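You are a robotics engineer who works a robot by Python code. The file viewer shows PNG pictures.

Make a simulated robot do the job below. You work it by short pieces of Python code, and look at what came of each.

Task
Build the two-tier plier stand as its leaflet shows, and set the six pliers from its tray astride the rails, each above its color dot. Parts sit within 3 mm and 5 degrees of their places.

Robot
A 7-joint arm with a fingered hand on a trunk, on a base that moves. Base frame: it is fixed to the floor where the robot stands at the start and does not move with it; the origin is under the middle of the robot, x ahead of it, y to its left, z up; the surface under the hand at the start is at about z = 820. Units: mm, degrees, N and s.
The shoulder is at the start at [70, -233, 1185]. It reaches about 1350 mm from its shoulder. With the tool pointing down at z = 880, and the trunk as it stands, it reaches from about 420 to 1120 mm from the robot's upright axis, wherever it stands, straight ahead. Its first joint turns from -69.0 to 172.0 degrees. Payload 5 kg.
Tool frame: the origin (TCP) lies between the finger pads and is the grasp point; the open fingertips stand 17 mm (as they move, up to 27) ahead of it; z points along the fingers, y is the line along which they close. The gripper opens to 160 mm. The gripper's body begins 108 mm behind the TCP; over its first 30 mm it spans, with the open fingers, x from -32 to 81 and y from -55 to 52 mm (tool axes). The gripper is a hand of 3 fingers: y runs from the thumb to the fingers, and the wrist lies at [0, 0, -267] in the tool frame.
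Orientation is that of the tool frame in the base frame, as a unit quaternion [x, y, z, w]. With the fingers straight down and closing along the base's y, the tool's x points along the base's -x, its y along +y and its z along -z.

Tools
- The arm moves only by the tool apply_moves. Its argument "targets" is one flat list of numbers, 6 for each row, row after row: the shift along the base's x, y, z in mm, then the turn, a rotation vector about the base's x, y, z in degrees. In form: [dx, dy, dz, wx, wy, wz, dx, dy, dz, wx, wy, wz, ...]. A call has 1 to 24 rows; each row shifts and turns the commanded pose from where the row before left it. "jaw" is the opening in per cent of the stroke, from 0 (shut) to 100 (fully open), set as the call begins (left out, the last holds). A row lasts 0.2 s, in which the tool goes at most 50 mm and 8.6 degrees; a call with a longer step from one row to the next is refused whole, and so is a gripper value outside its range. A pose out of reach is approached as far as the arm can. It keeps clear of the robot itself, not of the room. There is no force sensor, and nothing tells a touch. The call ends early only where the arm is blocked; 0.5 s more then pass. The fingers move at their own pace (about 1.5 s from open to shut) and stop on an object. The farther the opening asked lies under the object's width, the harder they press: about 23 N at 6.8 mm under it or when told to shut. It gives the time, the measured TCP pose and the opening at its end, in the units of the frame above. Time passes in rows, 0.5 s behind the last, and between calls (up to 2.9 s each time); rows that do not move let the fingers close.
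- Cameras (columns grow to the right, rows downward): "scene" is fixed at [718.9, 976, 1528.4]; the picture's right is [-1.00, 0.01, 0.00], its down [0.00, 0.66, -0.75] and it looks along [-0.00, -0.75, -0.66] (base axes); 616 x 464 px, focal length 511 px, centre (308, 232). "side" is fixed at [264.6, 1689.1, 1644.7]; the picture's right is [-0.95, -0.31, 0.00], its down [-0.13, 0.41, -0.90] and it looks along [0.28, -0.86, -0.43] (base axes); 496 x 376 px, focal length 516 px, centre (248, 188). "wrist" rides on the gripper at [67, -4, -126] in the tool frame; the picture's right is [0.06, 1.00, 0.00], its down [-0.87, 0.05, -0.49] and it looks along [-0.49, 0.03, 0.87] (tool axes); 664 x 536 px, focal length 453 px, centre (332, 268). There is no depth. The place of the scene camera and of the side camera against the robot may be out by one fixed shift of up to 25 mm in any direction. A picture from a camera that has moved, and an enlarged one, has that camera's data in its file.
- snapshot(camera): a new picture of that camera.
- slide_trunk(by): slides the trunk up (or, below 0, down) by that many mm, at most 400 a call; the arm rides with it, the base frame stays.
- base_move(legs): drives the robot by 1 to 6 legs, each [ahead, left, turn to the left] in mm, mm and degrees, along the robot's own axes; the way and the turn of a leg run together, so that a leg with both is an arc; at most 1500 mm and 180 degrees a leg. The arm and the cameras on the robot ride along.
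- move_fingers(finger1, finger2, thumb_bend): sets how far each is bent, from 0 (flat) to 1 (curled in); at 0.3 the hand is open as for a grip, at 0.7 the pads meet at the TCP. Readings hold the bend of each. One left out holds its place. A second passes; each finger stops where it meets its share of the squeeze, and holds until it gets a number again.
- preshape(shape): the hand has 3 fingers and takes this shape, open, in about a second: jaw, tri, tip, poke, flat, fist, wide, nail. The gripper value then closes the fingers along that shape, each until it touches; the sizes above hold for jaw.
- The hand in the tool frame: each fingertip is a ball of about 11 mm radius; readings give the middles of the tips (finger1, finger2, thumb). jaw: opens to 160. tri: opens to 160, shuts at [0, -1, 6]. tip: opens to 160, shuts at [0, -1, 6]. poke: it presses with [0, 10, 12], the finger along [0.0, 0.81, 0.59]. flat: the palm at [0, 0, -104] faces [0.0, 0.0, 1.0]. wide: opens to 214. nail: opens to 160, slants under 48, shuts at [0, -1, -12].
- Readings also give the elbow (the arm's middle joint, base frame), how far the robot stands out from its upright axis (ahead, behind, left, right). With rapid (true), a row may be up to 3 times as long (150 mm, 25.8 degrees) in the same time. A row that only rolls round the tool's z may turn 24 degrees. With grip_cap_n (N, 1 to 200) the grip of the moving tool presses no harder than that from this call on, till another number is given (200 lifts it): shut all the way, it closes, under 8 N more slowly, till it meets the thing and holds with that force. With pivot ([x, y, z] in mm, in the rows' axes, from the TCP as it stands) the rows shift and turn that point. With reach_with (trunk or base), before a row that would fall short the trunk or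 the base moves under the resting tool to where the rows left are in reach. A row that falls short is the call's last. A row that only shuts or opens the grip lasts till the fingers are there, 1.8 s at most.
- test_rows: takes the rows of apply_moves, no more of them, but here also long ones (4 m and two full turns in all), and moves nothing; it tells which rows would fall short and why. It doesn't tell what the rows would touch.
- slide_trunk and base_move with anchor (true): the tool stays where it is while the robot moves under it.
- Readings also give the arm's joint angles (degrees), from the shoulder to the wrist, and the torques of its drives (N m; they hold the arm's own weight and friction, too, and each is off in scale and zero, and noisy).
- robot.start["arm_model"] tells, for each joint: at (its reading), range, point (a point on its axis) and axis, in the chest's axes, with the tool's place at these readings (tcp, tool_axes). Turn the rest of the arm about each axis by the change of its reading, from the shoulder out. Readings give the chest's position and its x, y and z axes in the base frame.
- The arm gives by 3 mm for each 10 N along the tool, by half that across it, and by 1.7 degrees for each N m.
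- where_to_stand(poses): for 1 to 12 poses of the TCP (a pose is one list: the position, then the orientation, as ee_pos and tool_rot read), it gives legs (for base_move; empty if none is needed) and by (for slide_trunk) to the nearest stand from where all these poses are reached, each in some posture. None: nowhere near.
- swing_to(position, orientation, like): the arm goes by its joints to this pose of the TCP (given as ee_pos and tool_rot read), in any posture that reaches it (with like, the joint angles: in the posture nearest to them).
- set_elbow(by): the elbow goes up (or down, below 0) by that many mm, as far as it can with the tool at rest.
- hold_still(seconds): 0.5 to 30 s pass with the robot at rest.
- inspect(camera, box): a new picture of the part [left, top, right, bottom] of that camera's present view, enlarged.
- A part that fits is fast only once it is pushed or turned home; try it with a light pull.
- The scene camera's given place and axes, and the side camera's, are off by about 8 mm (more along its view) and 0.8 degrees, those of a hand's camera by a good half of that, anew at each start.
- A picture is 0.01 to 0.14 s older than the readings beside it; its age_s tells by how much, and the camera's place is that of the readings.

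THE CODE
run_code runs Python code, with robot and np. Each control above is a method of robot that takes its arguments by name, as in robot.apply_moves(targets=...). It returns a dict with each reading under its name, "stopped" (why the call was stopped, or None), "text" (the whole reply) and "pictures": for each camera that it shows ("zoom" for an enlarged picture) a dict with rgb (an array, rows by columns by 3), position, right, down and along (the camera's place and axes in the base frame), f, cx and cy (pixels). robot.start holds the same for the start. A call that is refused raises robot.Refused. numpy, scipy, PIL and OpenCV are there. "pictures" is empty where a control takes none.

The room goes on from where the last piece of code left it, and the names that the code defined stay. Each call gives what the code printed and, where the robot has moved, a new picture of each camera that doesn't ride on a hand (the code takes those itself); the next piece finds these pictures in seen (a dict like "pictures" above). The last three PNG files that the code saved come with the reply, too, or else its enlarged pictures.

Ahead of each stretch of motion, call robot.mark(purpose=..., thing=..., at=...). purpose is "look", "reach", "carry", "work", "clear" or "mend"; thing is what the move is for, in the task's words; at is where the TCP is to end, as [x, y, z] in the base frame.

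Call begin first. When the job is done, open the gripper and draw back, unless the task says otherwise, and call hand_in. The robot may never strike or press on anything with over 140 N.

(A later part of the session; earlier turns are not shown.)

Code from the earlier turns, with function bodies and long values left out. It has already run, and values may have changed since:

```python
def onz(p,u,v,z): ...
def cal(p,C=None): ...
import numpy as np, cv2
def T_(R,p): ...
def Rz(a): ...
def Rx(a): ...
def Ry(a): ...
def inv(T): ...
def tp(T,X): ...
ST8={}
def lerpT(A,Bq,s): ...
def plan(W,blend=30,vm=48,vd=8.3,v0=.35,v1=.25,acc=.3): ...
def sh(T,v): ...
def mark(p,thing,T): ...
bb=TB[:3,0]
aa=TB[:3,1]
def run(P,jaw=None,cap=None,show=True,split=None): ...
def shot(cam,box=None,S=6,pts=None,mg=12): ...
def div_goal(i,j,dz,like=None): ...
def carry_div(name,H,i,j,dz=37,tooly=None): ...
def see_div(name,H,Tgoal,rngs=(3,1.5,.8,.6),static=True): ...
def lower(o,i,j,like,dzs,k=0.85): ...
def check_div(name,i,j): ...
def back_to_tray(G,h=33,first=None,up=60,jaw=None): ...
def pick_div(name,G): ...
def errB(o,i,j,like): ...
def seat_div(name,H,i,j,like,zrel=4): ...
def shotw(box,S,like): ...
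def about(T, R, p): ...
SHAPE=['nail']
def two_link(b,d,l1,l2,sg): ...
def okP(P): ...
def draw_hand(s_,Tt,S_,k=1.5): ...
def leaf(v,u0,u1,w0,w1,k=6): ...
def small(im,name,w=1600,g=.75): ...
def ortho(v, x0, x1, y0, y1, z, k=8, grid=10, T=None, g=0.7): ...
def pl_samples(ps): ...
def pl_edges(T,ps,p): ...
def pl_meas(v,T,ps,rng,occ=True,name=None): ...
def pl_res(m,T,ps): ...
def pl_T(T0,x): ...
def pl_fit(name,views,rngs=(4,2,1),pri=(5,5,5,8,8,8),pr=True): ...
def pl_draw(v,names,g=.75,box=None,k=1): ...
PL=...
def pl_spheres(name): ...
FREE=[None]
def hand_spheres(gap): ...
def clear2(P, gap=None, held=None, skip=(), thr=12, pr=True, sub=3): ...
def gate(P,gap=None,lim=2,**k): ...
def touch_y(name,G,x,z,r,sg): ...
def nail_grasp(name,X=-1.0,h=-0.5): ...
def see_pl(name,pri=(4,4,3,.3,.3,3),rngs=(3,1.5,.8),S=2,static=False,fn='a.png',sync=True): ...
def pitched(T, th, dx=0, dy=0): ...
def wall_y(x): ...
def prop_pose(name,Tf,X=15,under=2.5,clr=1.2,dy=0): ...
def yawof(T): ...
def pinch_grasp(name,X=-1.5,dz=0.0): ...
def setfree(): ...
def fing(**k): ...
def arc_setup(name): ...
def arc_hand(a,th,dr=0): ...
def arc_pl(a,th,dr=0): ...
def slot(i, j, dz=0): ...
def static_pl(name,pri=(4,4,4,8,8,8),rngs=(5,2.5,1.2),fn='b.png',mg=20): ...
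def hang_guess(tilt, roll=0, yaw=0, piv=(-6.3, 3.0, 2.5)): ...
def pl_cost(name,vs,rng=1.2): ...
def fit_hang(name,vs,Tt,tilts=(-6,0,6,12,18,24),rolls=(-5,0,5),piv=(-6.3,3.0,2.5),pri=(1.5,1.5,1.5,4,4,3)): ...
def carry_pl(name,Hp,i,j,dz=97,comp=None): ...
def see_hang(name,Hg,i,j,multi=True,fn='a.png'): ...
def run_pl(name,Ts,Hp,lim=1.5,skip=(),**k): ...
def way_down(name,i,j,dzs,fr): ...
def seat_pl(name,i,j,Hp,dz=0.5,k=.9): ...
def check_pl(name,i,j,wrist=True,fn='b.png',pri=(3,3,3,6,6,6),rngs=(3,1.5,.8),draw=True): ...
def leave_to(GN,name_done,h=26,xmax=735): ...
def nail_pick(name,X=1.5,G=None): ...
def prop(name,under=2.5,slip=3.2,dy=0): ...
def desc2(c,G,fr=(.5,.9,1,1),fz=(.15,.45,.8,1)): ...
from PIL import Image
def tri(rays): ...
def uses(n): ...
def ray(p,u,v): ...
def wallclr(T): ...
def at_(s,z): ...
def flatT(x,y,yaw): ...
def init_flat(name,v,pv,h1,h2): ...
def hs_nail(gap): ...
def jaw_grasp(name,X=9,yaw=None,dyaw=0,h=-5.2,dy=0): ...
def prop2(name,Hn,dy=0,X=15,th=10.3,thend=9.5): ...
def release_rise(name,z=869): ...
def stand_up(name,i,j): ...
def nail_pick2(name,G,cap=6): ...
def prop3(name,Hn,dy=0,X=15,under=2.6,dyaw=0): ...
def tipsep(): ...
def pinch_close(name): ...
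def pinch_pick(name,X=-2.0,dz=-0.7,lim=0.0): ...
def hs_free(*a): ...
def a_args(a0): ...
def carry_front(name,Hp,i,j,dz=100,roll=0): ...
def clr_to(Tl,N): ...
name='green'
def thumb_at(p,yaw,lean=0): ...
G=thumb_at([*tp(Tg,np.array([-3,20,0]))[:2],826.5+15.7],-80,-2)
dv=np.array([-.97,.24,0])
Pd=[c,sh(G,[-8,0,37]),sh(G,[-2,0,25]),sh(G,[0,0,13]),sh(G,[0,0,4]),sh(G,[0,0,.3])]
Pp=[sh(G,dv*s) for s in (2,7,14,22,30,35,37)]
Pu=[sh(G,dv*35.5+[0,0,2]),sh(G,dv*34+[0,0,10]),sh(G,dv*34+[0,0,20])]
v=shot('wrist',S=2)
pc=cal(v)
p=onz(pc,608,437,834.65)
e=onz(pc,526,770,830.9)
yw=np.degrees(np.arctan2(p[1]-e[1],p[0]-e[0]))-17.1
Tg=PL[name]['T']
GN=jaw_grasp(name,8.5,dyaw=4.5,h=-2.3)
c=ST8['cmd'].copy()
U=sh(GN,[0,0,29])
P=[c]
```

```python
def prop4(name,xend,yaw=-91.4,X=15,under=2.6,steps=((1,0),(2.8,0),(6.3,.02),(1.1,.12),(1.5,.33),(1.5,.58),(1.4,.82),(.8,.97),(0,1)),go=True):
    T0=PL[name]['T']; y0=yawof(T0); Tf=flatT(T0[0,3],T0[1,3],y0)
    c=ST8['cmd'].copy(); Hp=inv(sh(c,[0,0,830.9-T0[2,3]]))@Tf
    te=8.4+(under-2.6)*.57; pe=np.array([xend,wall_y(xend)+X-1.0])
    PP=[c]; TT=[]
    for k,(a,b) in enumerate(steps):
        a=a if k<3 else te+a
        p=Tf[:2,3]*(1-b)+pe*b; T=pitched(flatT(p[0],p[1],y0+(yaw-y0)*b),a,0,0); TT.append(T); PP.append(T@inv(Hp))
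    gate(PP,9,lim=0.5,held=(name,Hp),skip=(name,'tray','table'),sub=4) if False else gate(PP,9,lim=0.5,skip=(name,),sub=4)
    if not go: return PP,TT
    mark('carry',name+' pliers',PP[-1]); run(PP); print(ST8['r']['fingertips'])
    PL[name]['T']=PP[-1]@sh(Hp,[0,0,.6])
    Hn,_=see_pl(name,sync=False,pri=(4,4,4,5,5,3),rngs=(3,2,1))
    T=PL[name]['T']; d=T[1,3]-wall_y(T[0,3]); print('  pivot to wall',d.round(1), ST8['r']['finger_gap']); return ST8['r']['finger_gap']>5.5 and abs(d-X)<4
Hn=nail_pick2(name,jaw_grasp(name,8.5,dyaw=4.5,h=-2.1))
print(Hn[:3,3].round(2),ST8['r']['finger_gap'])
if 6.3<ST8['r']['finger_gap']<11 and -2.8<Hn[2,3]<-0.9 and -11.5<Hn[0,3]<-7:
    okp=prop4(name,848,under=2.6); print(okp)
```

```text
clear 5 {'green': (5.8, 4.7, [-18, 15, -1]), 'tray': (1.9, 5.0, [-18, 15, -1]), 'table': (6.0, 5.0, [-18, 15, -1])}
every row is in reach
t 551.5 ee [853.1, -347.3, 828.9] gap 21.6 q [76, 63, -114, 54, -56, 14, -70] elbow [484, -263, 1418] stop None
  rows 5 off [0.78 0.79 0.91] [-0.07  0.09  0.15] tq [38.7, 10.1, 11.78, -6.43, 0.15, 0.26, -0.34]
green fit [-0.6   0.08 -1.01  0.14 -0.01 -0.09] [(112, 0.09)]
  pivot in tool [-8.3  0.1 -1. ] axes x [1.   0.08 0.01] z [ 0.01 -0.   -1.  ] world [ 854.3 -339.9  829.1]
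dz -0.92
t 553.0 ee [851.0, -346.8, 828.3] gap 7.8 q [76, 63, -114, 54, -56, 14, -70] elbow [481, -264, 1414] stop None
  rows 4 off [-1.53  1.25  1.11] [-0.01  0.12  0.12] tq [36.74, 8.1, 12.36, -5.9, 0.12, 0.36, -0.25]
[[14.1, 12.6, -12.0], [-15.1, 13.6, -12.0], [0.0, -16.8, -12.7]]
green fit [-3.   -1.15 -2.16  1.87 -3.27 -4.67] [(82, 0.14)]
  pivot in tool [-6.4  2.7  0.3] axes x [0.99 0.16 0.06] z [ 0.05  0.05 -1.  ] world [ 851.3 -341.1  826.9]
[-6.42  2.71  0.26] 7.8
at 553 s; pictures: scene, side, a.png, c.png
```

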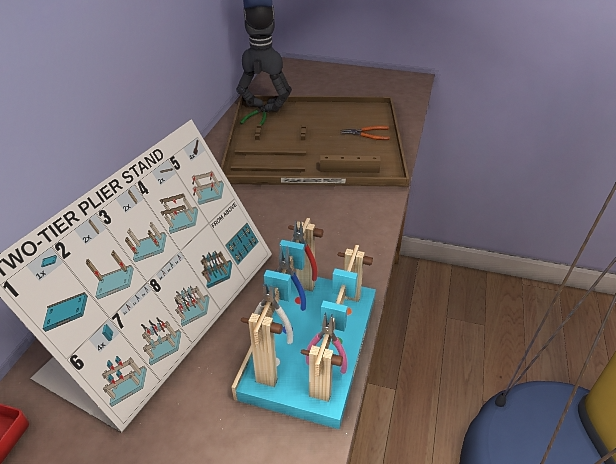

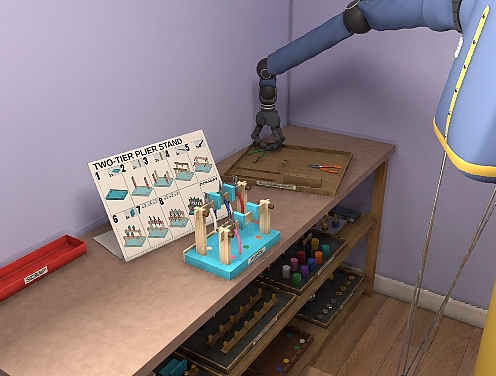

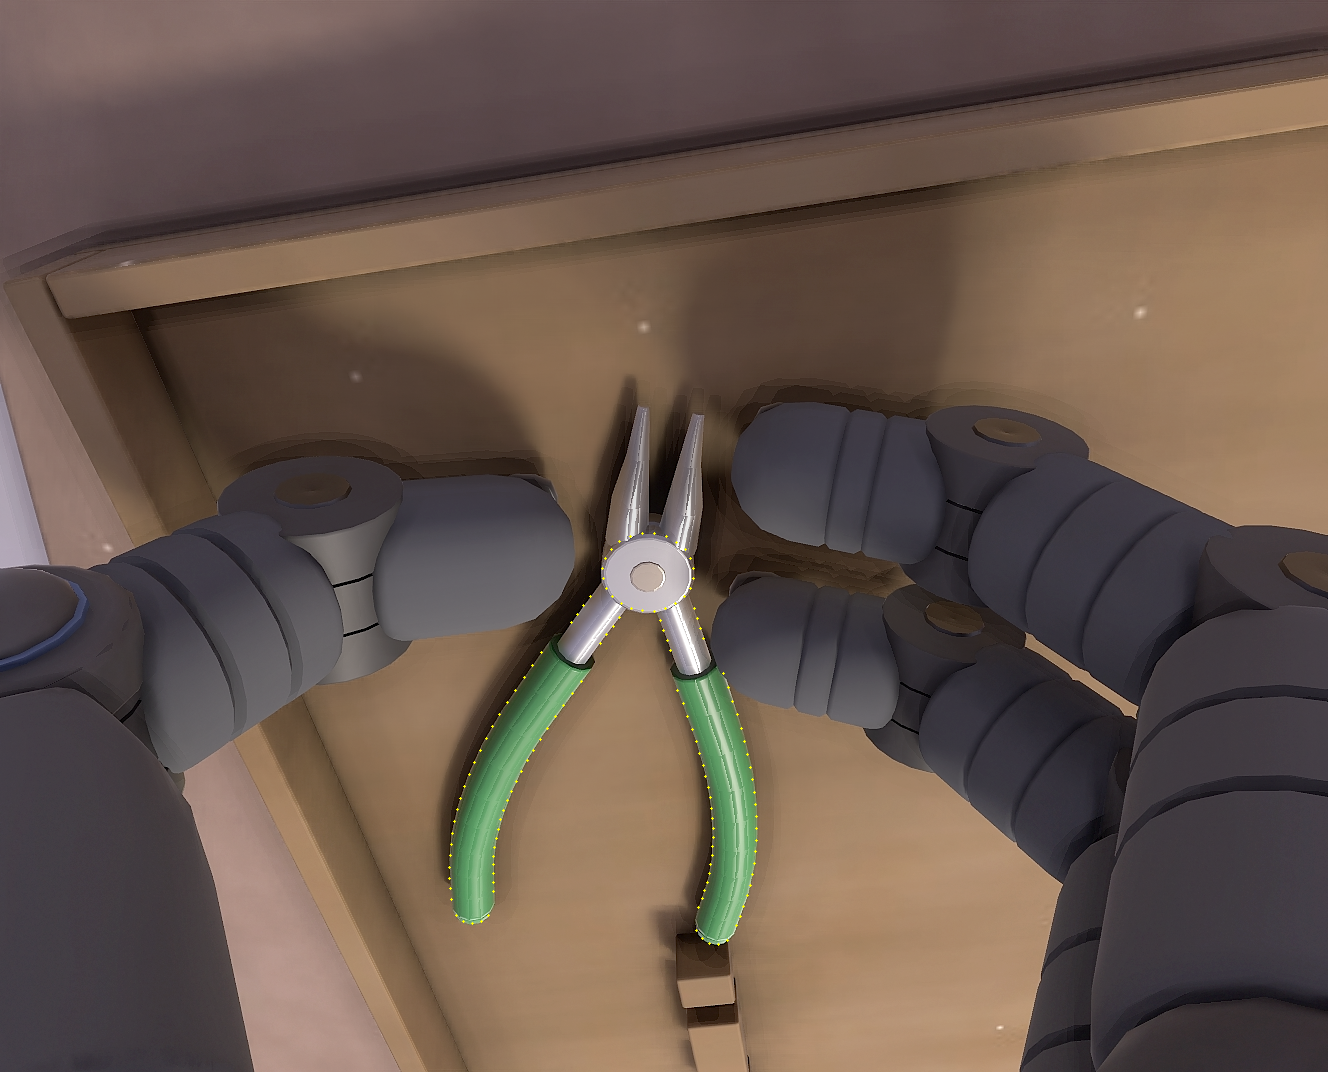

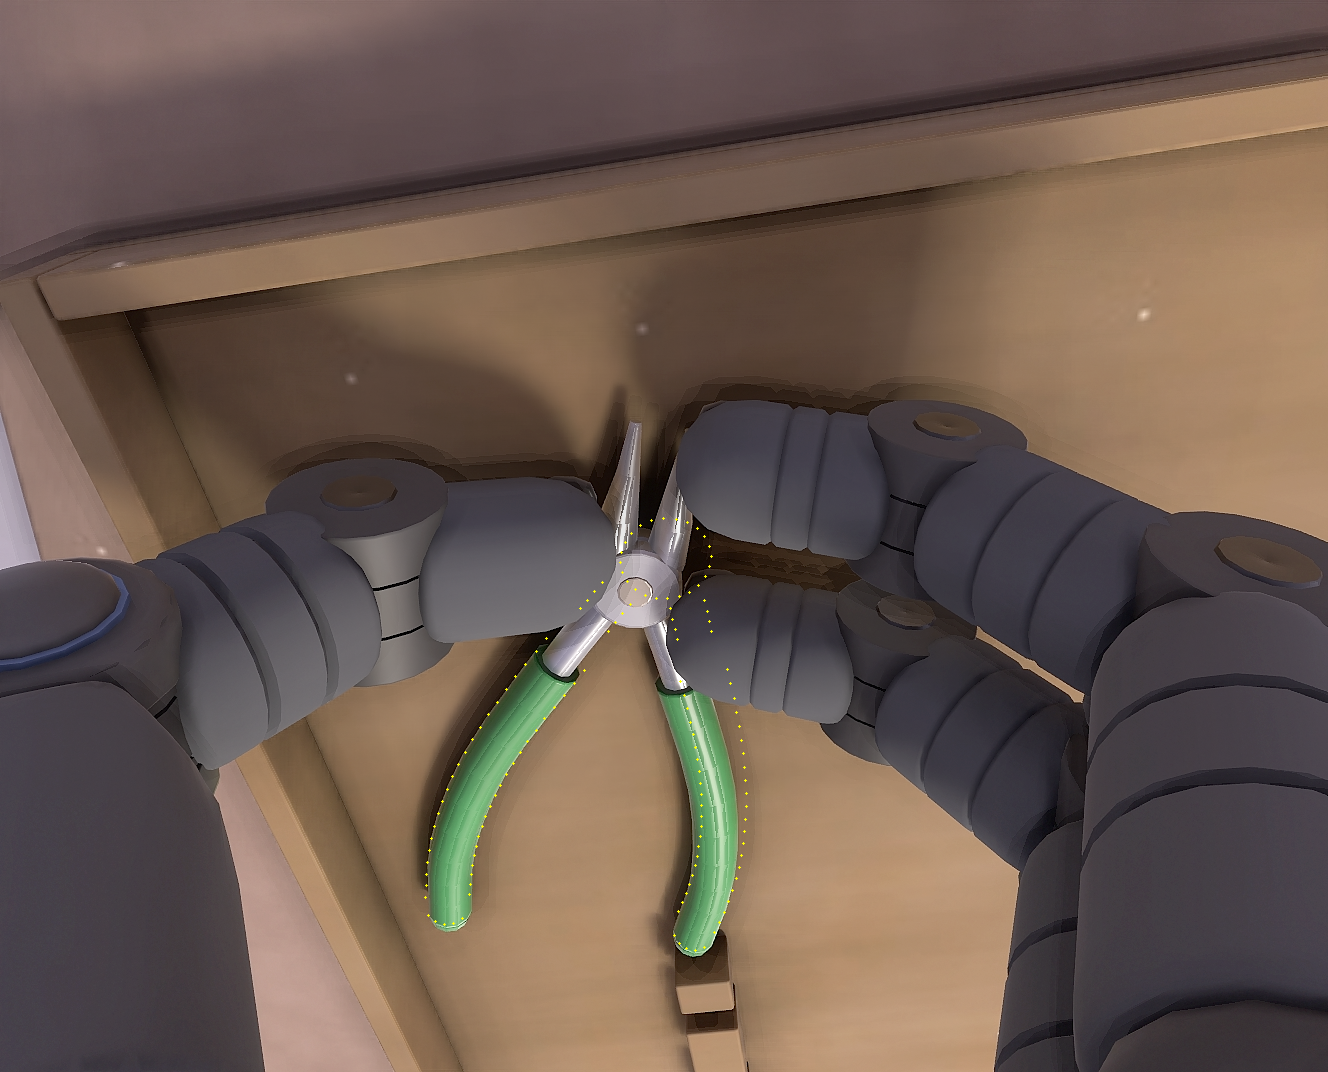

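```python
v=shot('wrist',S=2)
init_flat(name,v,(635,592),(450,920),(694,945))
Hn,_=see_pl(name,pri=(3,3,3,.5,.5,3),rngs=(2,1,.8),sync=True,fn='c.png')
print(Hn[:3,3].round(2),ST8['r']['finger_gap'])
if 6.3<ST8['r']['finger_gap']<11 and -2.9<Hn[2,3]<-0.9 and -11.8<Hn[0,3]<-7:
    okp=prop4(name,848,under=2.6); print(okp)
```

```text
init [ 856.6 -338.3  834.6] -109.0
green fit [-0.1  -0.15 -0.65 -0.01  0.09 -0.28] [(104, 0.09)]
  pivot in tool [-10.   -1.9  -3.1] axes x [0.99 0.11 0.  ] z [ 0. -0. -1.] world [ 856.5 -338.5  830.2]
[-10.04  -1.89  -3.07] 7.8
at 553 s; pictures: c.png
```

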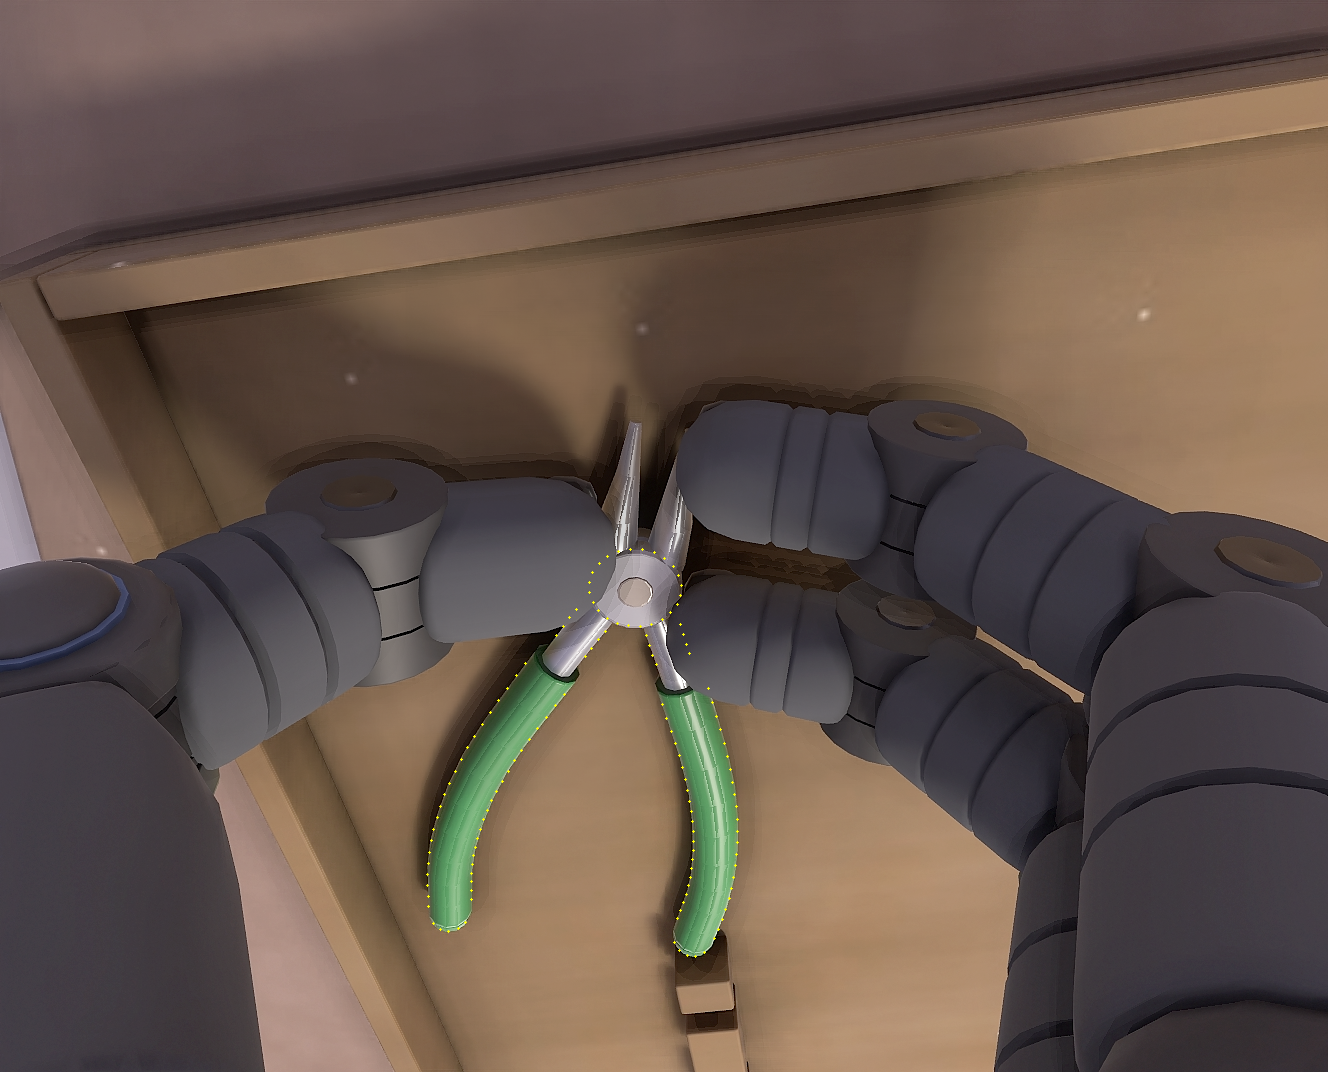

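```python
okp=prop4(name,848,under=2.8,steps=((.7,0),(2.2,0),(6,.02),(1.1,.12),(1.6,.33),(1.6,.58),(1.5,.82),(.9,.97),(0.1,1))); print(okp)
```

```text
clear 9 {'table': (5.1, 0.0, [-18, 16, -1]), 'tray': (1.0, 0.0, [-18, 16, -1]), 'fwall': (2.9, 9.0, [3, -9, -2])}
every row is in reach
t 555.1 ee [844.8, -390.0, 841.4] gap 6.2 q [82, 63, -123, 57, -55, 9, -85] elbow [486, -265, 1434] stop None
  rows 9 off [-2.2  -0.38 -1.3 ] [0.11 0.4  0.08] tq [37.55, 3.16, 13.44, -6.96, -0.2, -0.01, -0.32]
[[15.3, 12.9, -11.5], [-14.4, 12.9, -11.6], [0.0, -16.8, -12.7]]
green fit [ 0.11  0.28  0.06  0.25 -0.12 -1.41] [(104, 0.09)]
  pivot in tool [-10.2  -2.1  -2.7] axes x [0.99 0.13 0.01] z [ 0.01 -0.   -1.  ] world [ 848.1 -378.9  843.7]
  pivot to wall 15.2 6.2
True
at 555 s; pictures: scene, side, a.png
```

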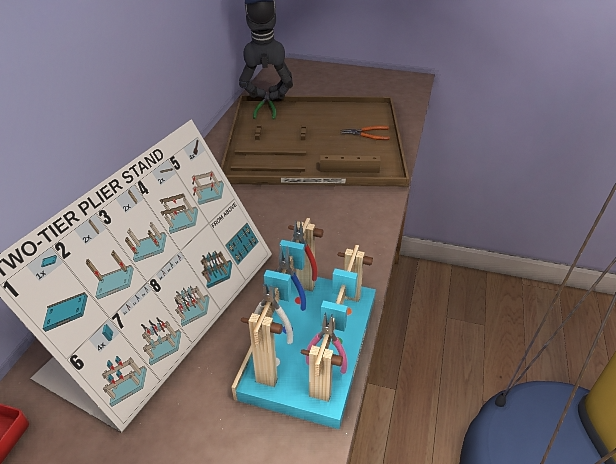

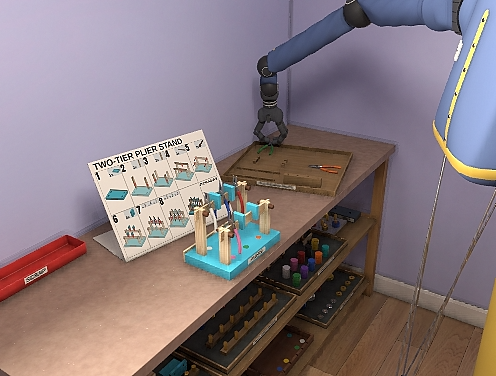

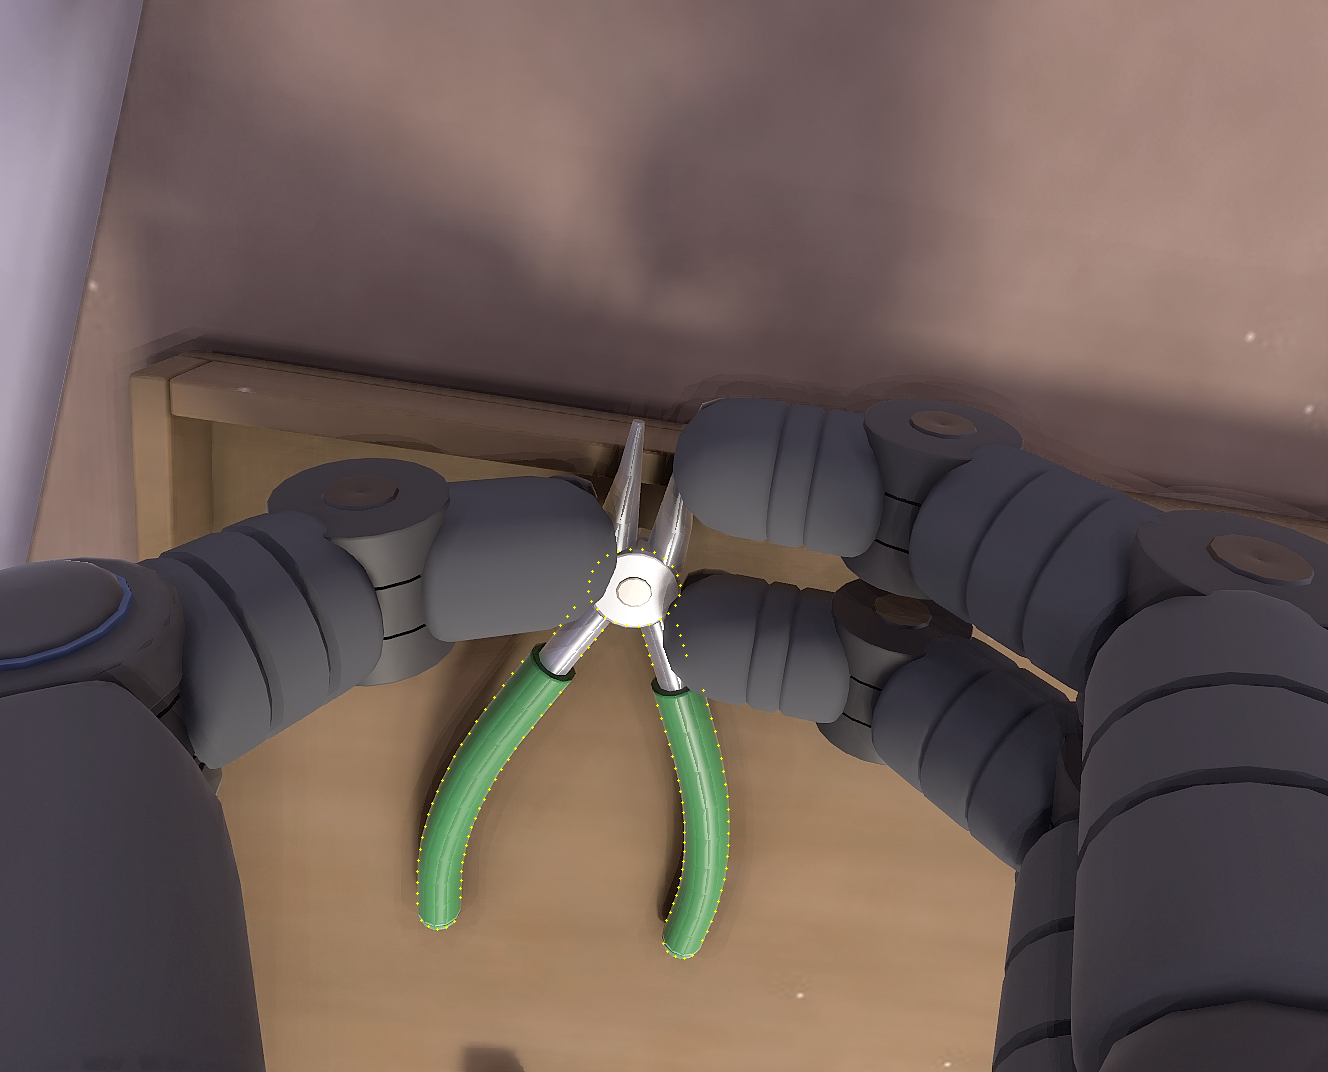

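```python
c=ST8['cmd']; clear2([c,sh(c,[0,0,25])],24,thr=20,skip=(name,))
Tprop=PL[name]['T'].copy()
release_rise(name)
print(PL[name]['T'][:3,3],Tprop[:3,3])
```

```text
clear 1 {'table': (18.2, 0.0, [-18, 16, -1]), 'tray': (3.5, 0.0, [3, -17, -2]), 'fwall': (3.5, 0.0, [3, -17, -2])}
every row is in reach
t 557.2 ee [847.0, -390.0, 868.8] gap 22.1 q [83, 64, -122, 53, -57, 19, -90] elbow [478, -272, 1441] stop None
  rows 4 off [-0.    0.62  0.8 ] [-0.02  0.49  0.1 ] tq [37.48, 4.25, 11.45, -8.02, -0.08, 0.54, -0.37]
  tips [[14.4, 44.6, 0.2], [-15.0, 11.8, -3.1], [0.1, -13.0, -6.0]] [0.54, 0.72, 0.65] None
t 559.8 ee [850.0, -383.8, 869.2] gap 72.7 q [83, 64, -121, 53, -57, 19, -106] elbow [480, -273, 1445] stop None
  rows 4 off [-1.06  0.79 -0.3 ] [ 0.07  0.51 -0.16] tq [38.35, 4.72, 11.13, -7.95, -0.08, 0.53, -0.42]
[[15.2, 62.1, 6.1], [-14.7, 21.9, 6.4], [0.3, -24.0, 5.4]]
green fit [-0.72 -0.41 -0.34  0.29 -0.36  0.34] [(71, 0.09)]
  pivot in tool [-5.9  1.2 26.2] axes x [ 0.9   0.41 -0.14] z [-0.13 -0.05 -0.99] world [ 847.4 -379.3  843.3]
lowest 826.25 to wall 14.8
[ 847.4  -379.33  843.32] [ 848.13 -378.93  843.66]
at 560 s; pictures: scene, side, a.png
```

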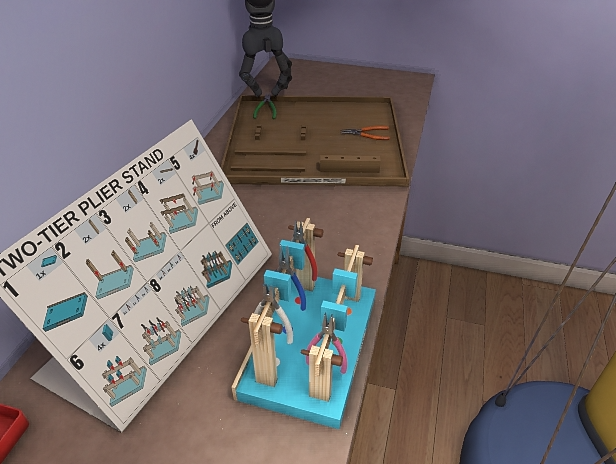

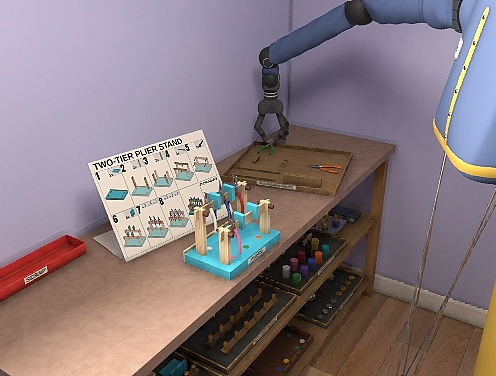

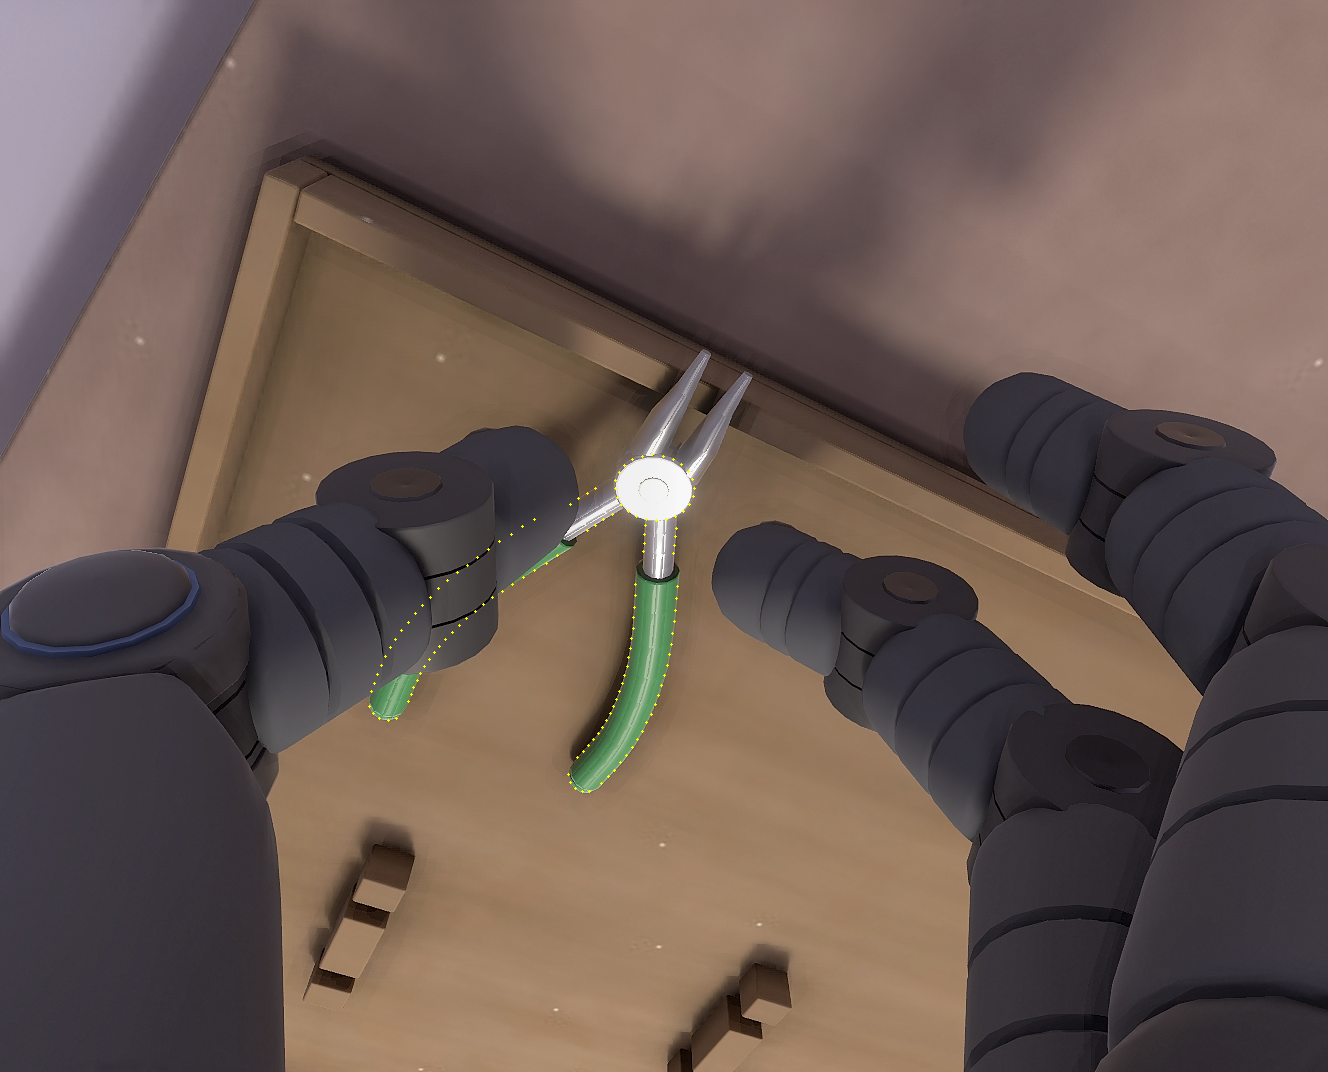

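```python
okp=pinch_pick(name,dz=-1.4,lim=-0.5); print(okp,tipsep(),ST8['r']['fingertips'])
```

```text
clear 4 {'green': (4.0, 4.0, [0, -24, 6]), 'tray': (-0.1, 4.0, [-18, 20, 20]), 'fwall': (2.1, 4.0, [-15, 29, 0]), 'table': (4.0, 4.0, [-18, 20, 20])}
every row is in reach
t 561.0 ee [850.1, -384.5, 847.0] gap 72.7 q [80, 62, -121, 51, -55, 20, -107] elbow [487, -263, 1428] stop None
  rows 4 off [-0.29  0.19 -0.16] [-0.09  0.48  0.12] tq [39.65, 7.63, 10.42, -6.89, -0.1, 0.41, 0.09]
green fit [ 0.04  0.03 -0.65 -0.04  0.01 -0.14] [(95, 0.08)]
  pivot in tool [-6.3  0.5  4.3] axes x [ 0.9   0.42 -0.14] z [-0.13 -0.05 -0.99] world [ 847.4 -379.3  842.7]
err [0.12 0.48 0.89] [-0.  -0.1 -0.1]
  tips [[15.0, 63.2, 5.6], [-15.2, 17.3, 6.6], [-0.1, -16.8, 6.0]] [0.44, 0.66, 0.69] None t 562.2
t 562.9 ee [850.3, -384.3, 847.1] gap 62.6 q [80, 62, -121, 51, -55, 20, -107] elbow [487, -263, 1428] stop None
  rows 2 off [0.01 0.64 0.1 ] [-0.11  0.41  0.13] tq [38.47, 5.53, 10.31, -7.24, -0.17, 0.2, -0.2]
[[15.0, 63.2, 5.6], [-14.6, 17.7, 7.0], [-0.6, -13.7, 4.5]]
green fit [-2.59 -0.86  0.99  0.24 -2.1  -1.15] [(79, 0.09)]
  pivot in tool [-6.6  3.1  3.3] axes x [ 0.89  0.44 -0.13] z [-0.14 -0.02 -0.99] world [ 844.8 -380.2  843.7]
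True 31.4 [[15.0, 63.2, 5.6], [-14.6, 17.7, 7.0], [-0.6, -13.7, 4.5]]
at 563 s; pictures: scene, side, a.png
```

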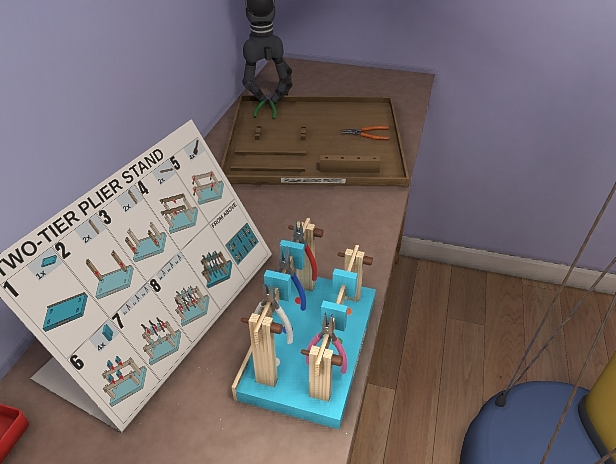

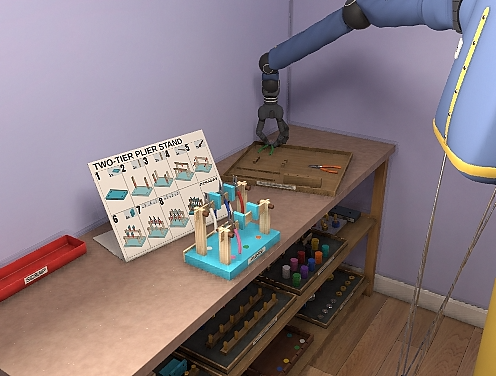

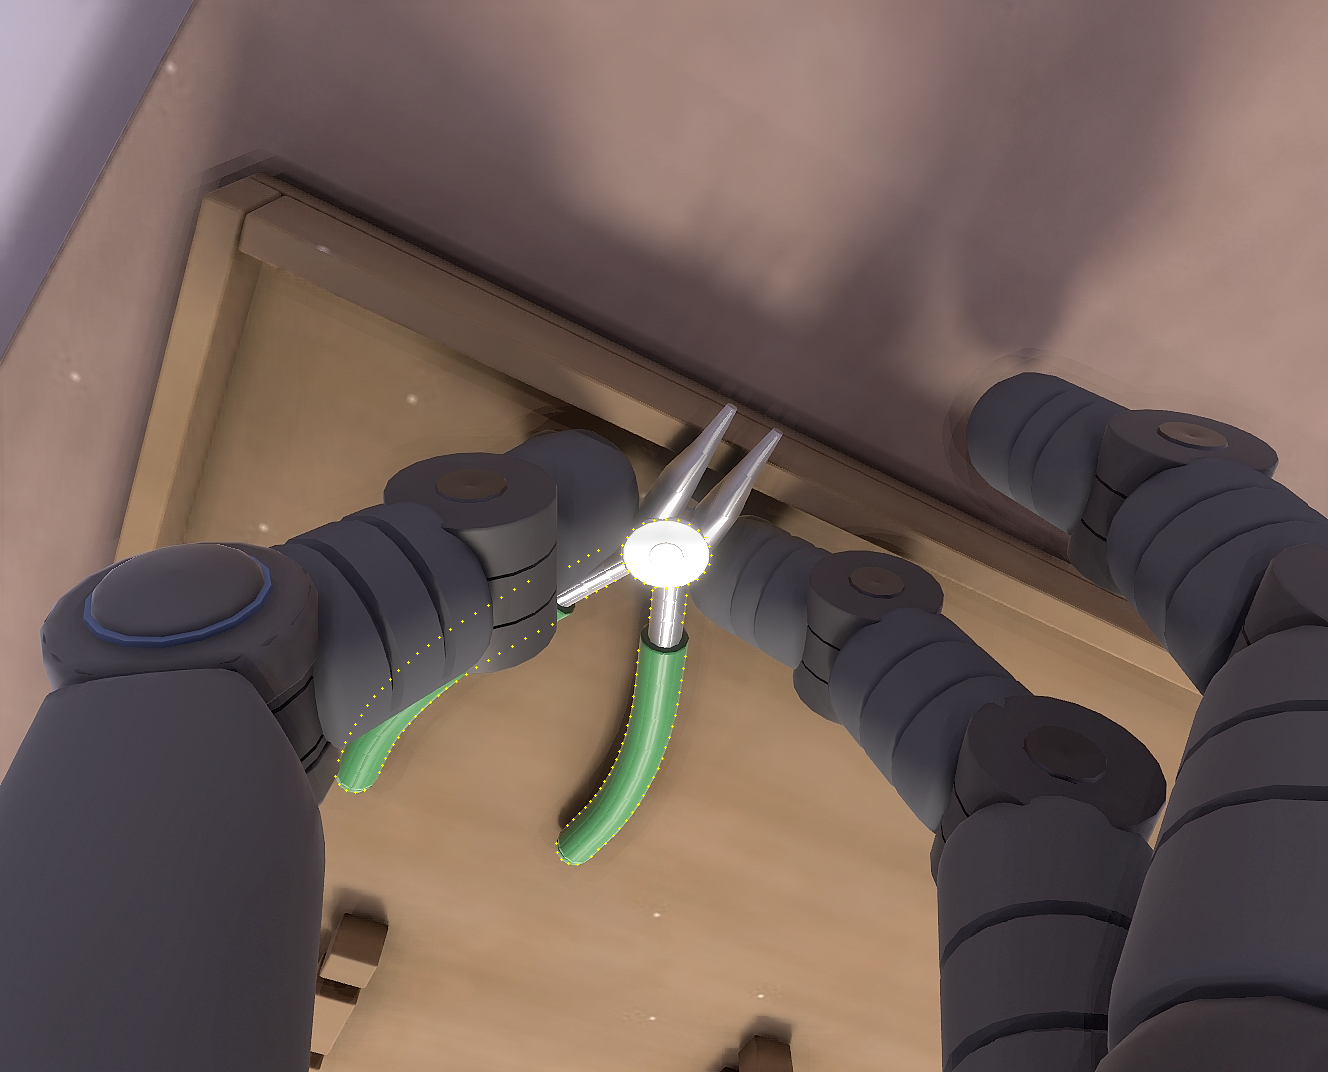

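```python
i,j=-1,0; setfree()
def stand_up(name,i,j,lim=-1):
    AR=arc_setup(name); c=ST8['cmd']
    P=[c]+[arc_hand(AR,t) for t in (11,17,26,37,47)]+[arc_hand(AR,t,-1.5) for t in (53,63,74,84,90)]
    P+=[sh(P[-1],[0,0,5]),sh(P[-1],[0,0,14])]
    gate(P,lim=lim,skip=(name,))
    mark('carry',name+' pliers',slot(i,j)@inv(hang_guess(5,-2,piv=(-5,3.5,5))))
    run(P); print(ST8['r']['fingertips']); setfree()
    return see_hang(name,hang_guess(14,-4,piv=(-6.3,3,4.5)),i,j)
Hw,vs,Tt=stand_up(name,i,j)
```

```text
clear 12 {'table': (4.0, 0.0, [-12, 15, 20]), 'tray': (-0.1, 0.0, [-12, 15, 20]), 'fwall': (2.8, 0.0, [0, -14, 6])}
every row is in reach
t 565.8 ee [855.4, -298.0, 939.9] gap 61.8 q [90, 67, -118, 67, -65, 10, -100] elbow [460, -290, 1481] stop None
  rows 12 off [-0.51  0.66  2.46] [-0.11  0.41  0.13] tq [37.05, -2.41, 15.92, -4.12, 0.17, 0.53, -0.38]
[[15.0, 63.2, 5.6], [-14.6, 17.7, 7.0], [0.3, -13.9, 6.1]]
true-cmd [0.2 0.5 0.2]
green fit [-0.18  0.79  0.03 -1.3  -0.26 -0.44] [(78, 0.22), (107, 0.14), (107, 0.1)]
  inliers 234 (12, 0) pivot in tool [-6.1  4.4  4.1] turn from ideal hang (own axes: about length, width, face) [-5.2  9.2 -1.4]
from its place (back,left,up): [ 386.2  -695.21  -31.91] turn [ 9.26 -0.04  8.96]
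at 566 s; pictures: scene, side, b.png, a.png
```

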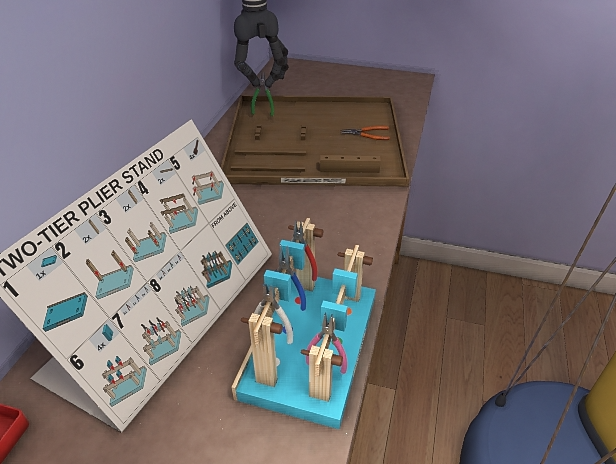

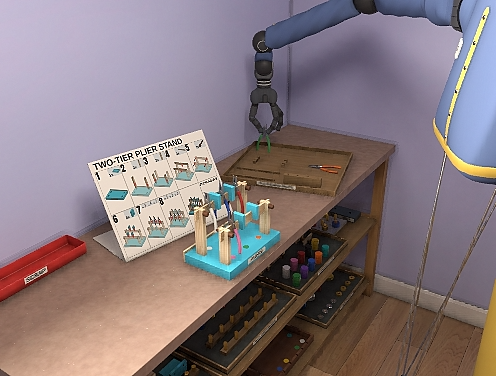

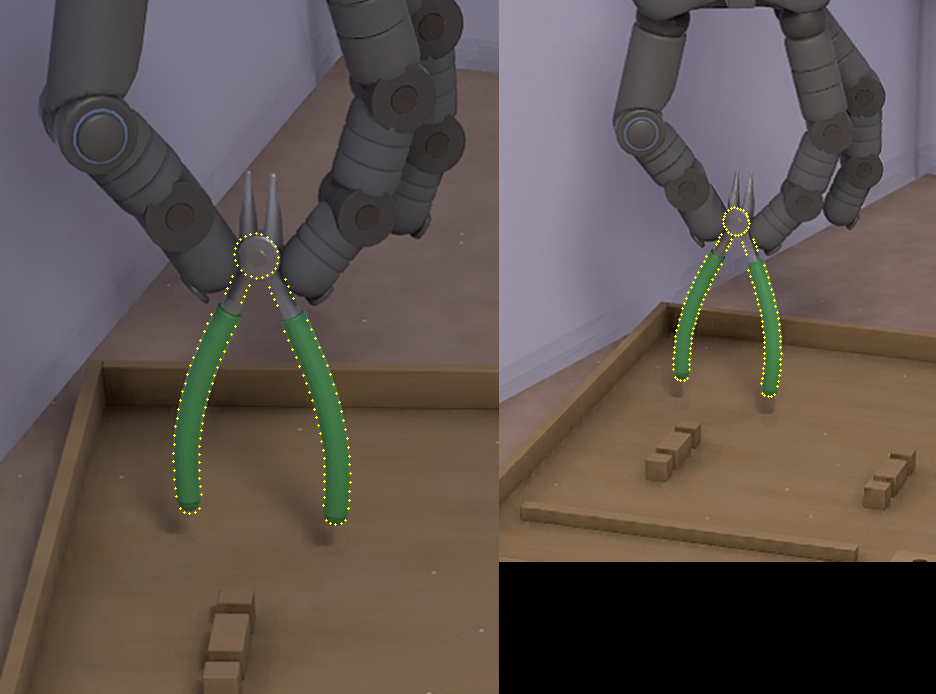

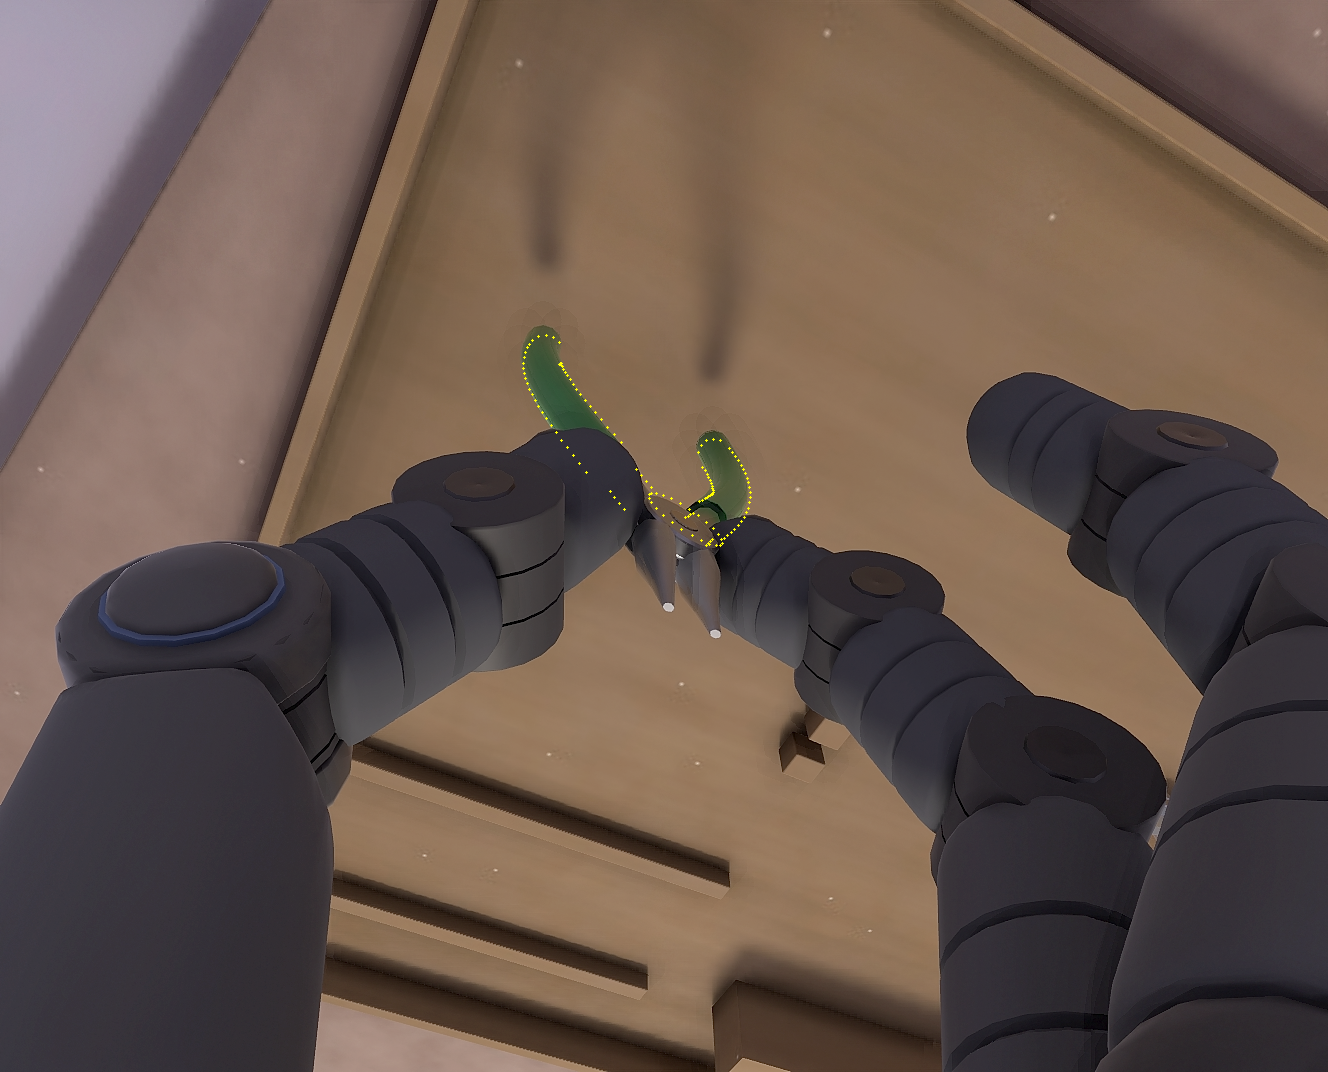

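```python
def seat_pose(i,j,a=0,b=0,g=0,dz=0):
    # pliers leaning: a = handles to the left, b = handles to the back, g = twist; turned about the crotch
    S=slot(i,j,dz); k=T_(np.eye(3),[-11,0,0]); return S@k@T_(Ry(a)@Rz(-b)@Rx(g),[0,0,0])@inv(k)
S=seat_pose(-1,0,5,0); print((tp(S,np.array([-85,0,0.]))-tp(slot(-1,0),np.array([-85,0,0.])))@np.c_[bb,aa].round(2))
S=seat_pose(-1,0,0,5); print((tp(S,np.array([-85,0,0.]))-tp(slot(-1,0),np.array([-85,0,0.])))@np.c_[bb,aa].round(2))
sv=FREE[0]; FREE[0]=(63,23,18.5)
for t in (5,0,-4):
    H=hang_guess(t,-1.4,-5,piv=(-5,3.5,4.1))
    for a,b,g in ((0,0,0),(0,3,0),(5,0,0),(5,3,0),(5,3,2),(5,3,-2),(8,3,0)):
        G=seat_pose(-1,0,a,b,g)@inv(H)
        o=clear2([sh(G,[0,0,40]),G],thr=12,pr=False,skip=(name,),sub=5); print(t,a,b,g,G[:3,2].round(2),{k:x[0] for k,x in o.items()})
FREE[0]=sv
```

```text
[-0.01  6.47]
[6.47 0.01]
5 0 0 0 [-0.05 -0.08 -1.  ] {'blue': 10.3, 'd3': 0.3, 'd4': 11.8, 'R2': 9.0}
5 0 3 0 [ 0.   -0.09 -1.  ] {'d3': 4.2, 'd4': 11.5, 'R2': 9.0}
5 5 0 0 [-0.02  0.01 -1.  ] {'blue': 6.5, 'd3': 3.4, 'R2': 9.0}
5 5 3 0 [ 0.03 -0.01 -1.  ] {'blue': 9.5, 'd3': 7.6, 'R2': 9.1}
5 5 3 2 [ 0.03 -0.01 -1.  ] {'blue': 11.1, 'd3': 7.4, 'R2': 9.0}
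5 5 3 -2 [ 0.02 -0.01 -1.  ] {'blue': 8.3, 'd3': 6.7, 'R2': 9.1}
5 8 3 0 [ 0.04  0.04 -1.  ] {'blue': 8.4, 'd3': 8.6, 'R2': 9.1}
0 0 0 0 [-0.02  0.01 -1.  ] {'blue': 7.0, 'd3': 3.4, 'R2': 9.0}
0 0 3 0 [ 0.03 -0.01 -1.  ] {'blue': 10.1, 'd3': 7.4, 'R2': 9.1}
0 5 0 0 [ 0.    0.09 -1.  ] {'blue': 4.7, 'd3': 5.3, 'R2': 9.1}
0 5 3 0 [ 0.05  0.08 -1.  ] {'blue': 8.2, 'd3': 9.6, 'R2': 9.2}
0 5 3 2 [ 0.05  0.07 -1.  ] {'blue': 9.0, 'd3': 10.1, 'R2': 9.1}
0 5 3 -2 [ 0.05  0.08 -1.  ] {'blue': 8.1, 'd3': 9.6, 'R2': 9.2}
0 8 3 0 [ 0.07  0.13 -0.99] {'blue': 8.4, 'd3': 11.6, 'R2': 9.2}
-4 0 0 0 [-0.    0.07 -1.  ] {'blue': 5.2, 'd3': 4.5, 'R2': 9.1}
-4 0 3 0 [ 0.05  0.06 -1.  ] {'blue': 8.6, 'd3': 9.0, 'R2': 9.2}
-4 5 0 0 [ 0.02  0.16 -0.99] {'blue': 4.9, 'd3': 8.2, 'R2': 9.2}
-4 5 3 0 [ 0.07  0.14 -0.99] {'blue': 8.5, 'R2': 9.3}
-4 5 3 2 [ 0.07  0.14 -0.99] {'blue': 8.3, 'd3': 11.9, 'R2': 9.2}
-4 5 3 -2 [ 0.07  0.14 -0.99] {'blue': 9.2, 'R2': 9.3}
-4 8 3 0 [ 0.09  0.19 -0.98] {'blue': 9.7, 'R2': 9.3}
at 566 s; pictures: none, as the robot has not moved
```

```python
def carry_front(name,Hp,i,j,dz=102,ori=(-5,1.5,-4)):
    c=ST8['cmd'].copy()
    G=sh(slot(i,j),[0,0,dz])@inv(hang_guess(*ori,piv=Hp[:3,3]))
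    top=G[2,3]+22
    A1=sh(c,[-10,25,50]); Bq=lerpT(c,G,.85); Bq[:3,3]=G[:3,3]-aa*((j+1)*66+150)+bb*36; Bq[2,3]=top+8
    Cq=G.copy(); Cq[:3,3]=G[:3,3]-aa*20; Cq[2,3]=top
    P=plan([c,A1,Bq,Cq,G],blend=45,v0=.2,v1=.12,acc=.16,vm=46); print(len(P))
    clear2(P[1:],held=(name,hang_guess(-3,-2,-4,piv=Hp[:3,3])),thr=16)
    gate(P[1:],held=(name,Hp),lim=6,thr=25); return P
P=carry_front(name,Hw,i,j); print([int(T[0,3]) for T in P])
run(P)
Hw,vs,Tt=see_hang(name,Hw,i,j)
```

```text
25
clear 23 {'held-pC': (14.8, 17.7, [9, -21, 92])}
clear 23 {'held-tray': (22.4, 0.0, [-31, 18, 92]), 'held-C': (19.7, 17.3, [-4, -27, 91]), 'held-pC': (15.7, 17.3, [-4, -27, 91]), 'held-d1': (22.7, 19.0, [-4, -27, 89]), 'held-d4': (3.5, 23.0, [-31, 18, 92])}
every row is in reach
Traceback (most recent call last):
  File "code269", line 11, in <module>
    P=carry_front(name,Hw,i,j); print([int(T[0,3]) for T in P])
  File "code269", line 10, in carry_front
    gate(P[1:],held=(name,Hp),lim=6,thr=25); return P
    ~~~~^^^^^^^^^^^^^^^^^^^^^^^^^^^^^^^^^^^
  File "code156", line 50, in gate
    cl=clear2(P,gap,**k); okP(P); bad={a:b for a,b in cl.items() if b[0]<lim}; assert not bad,bad
                                                                                      ^^^^^^^
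AssertionError: {'held-d4': (3.5, 23.0, [-31, 18, 92])}
at 566 s; pictures: scene, side
```

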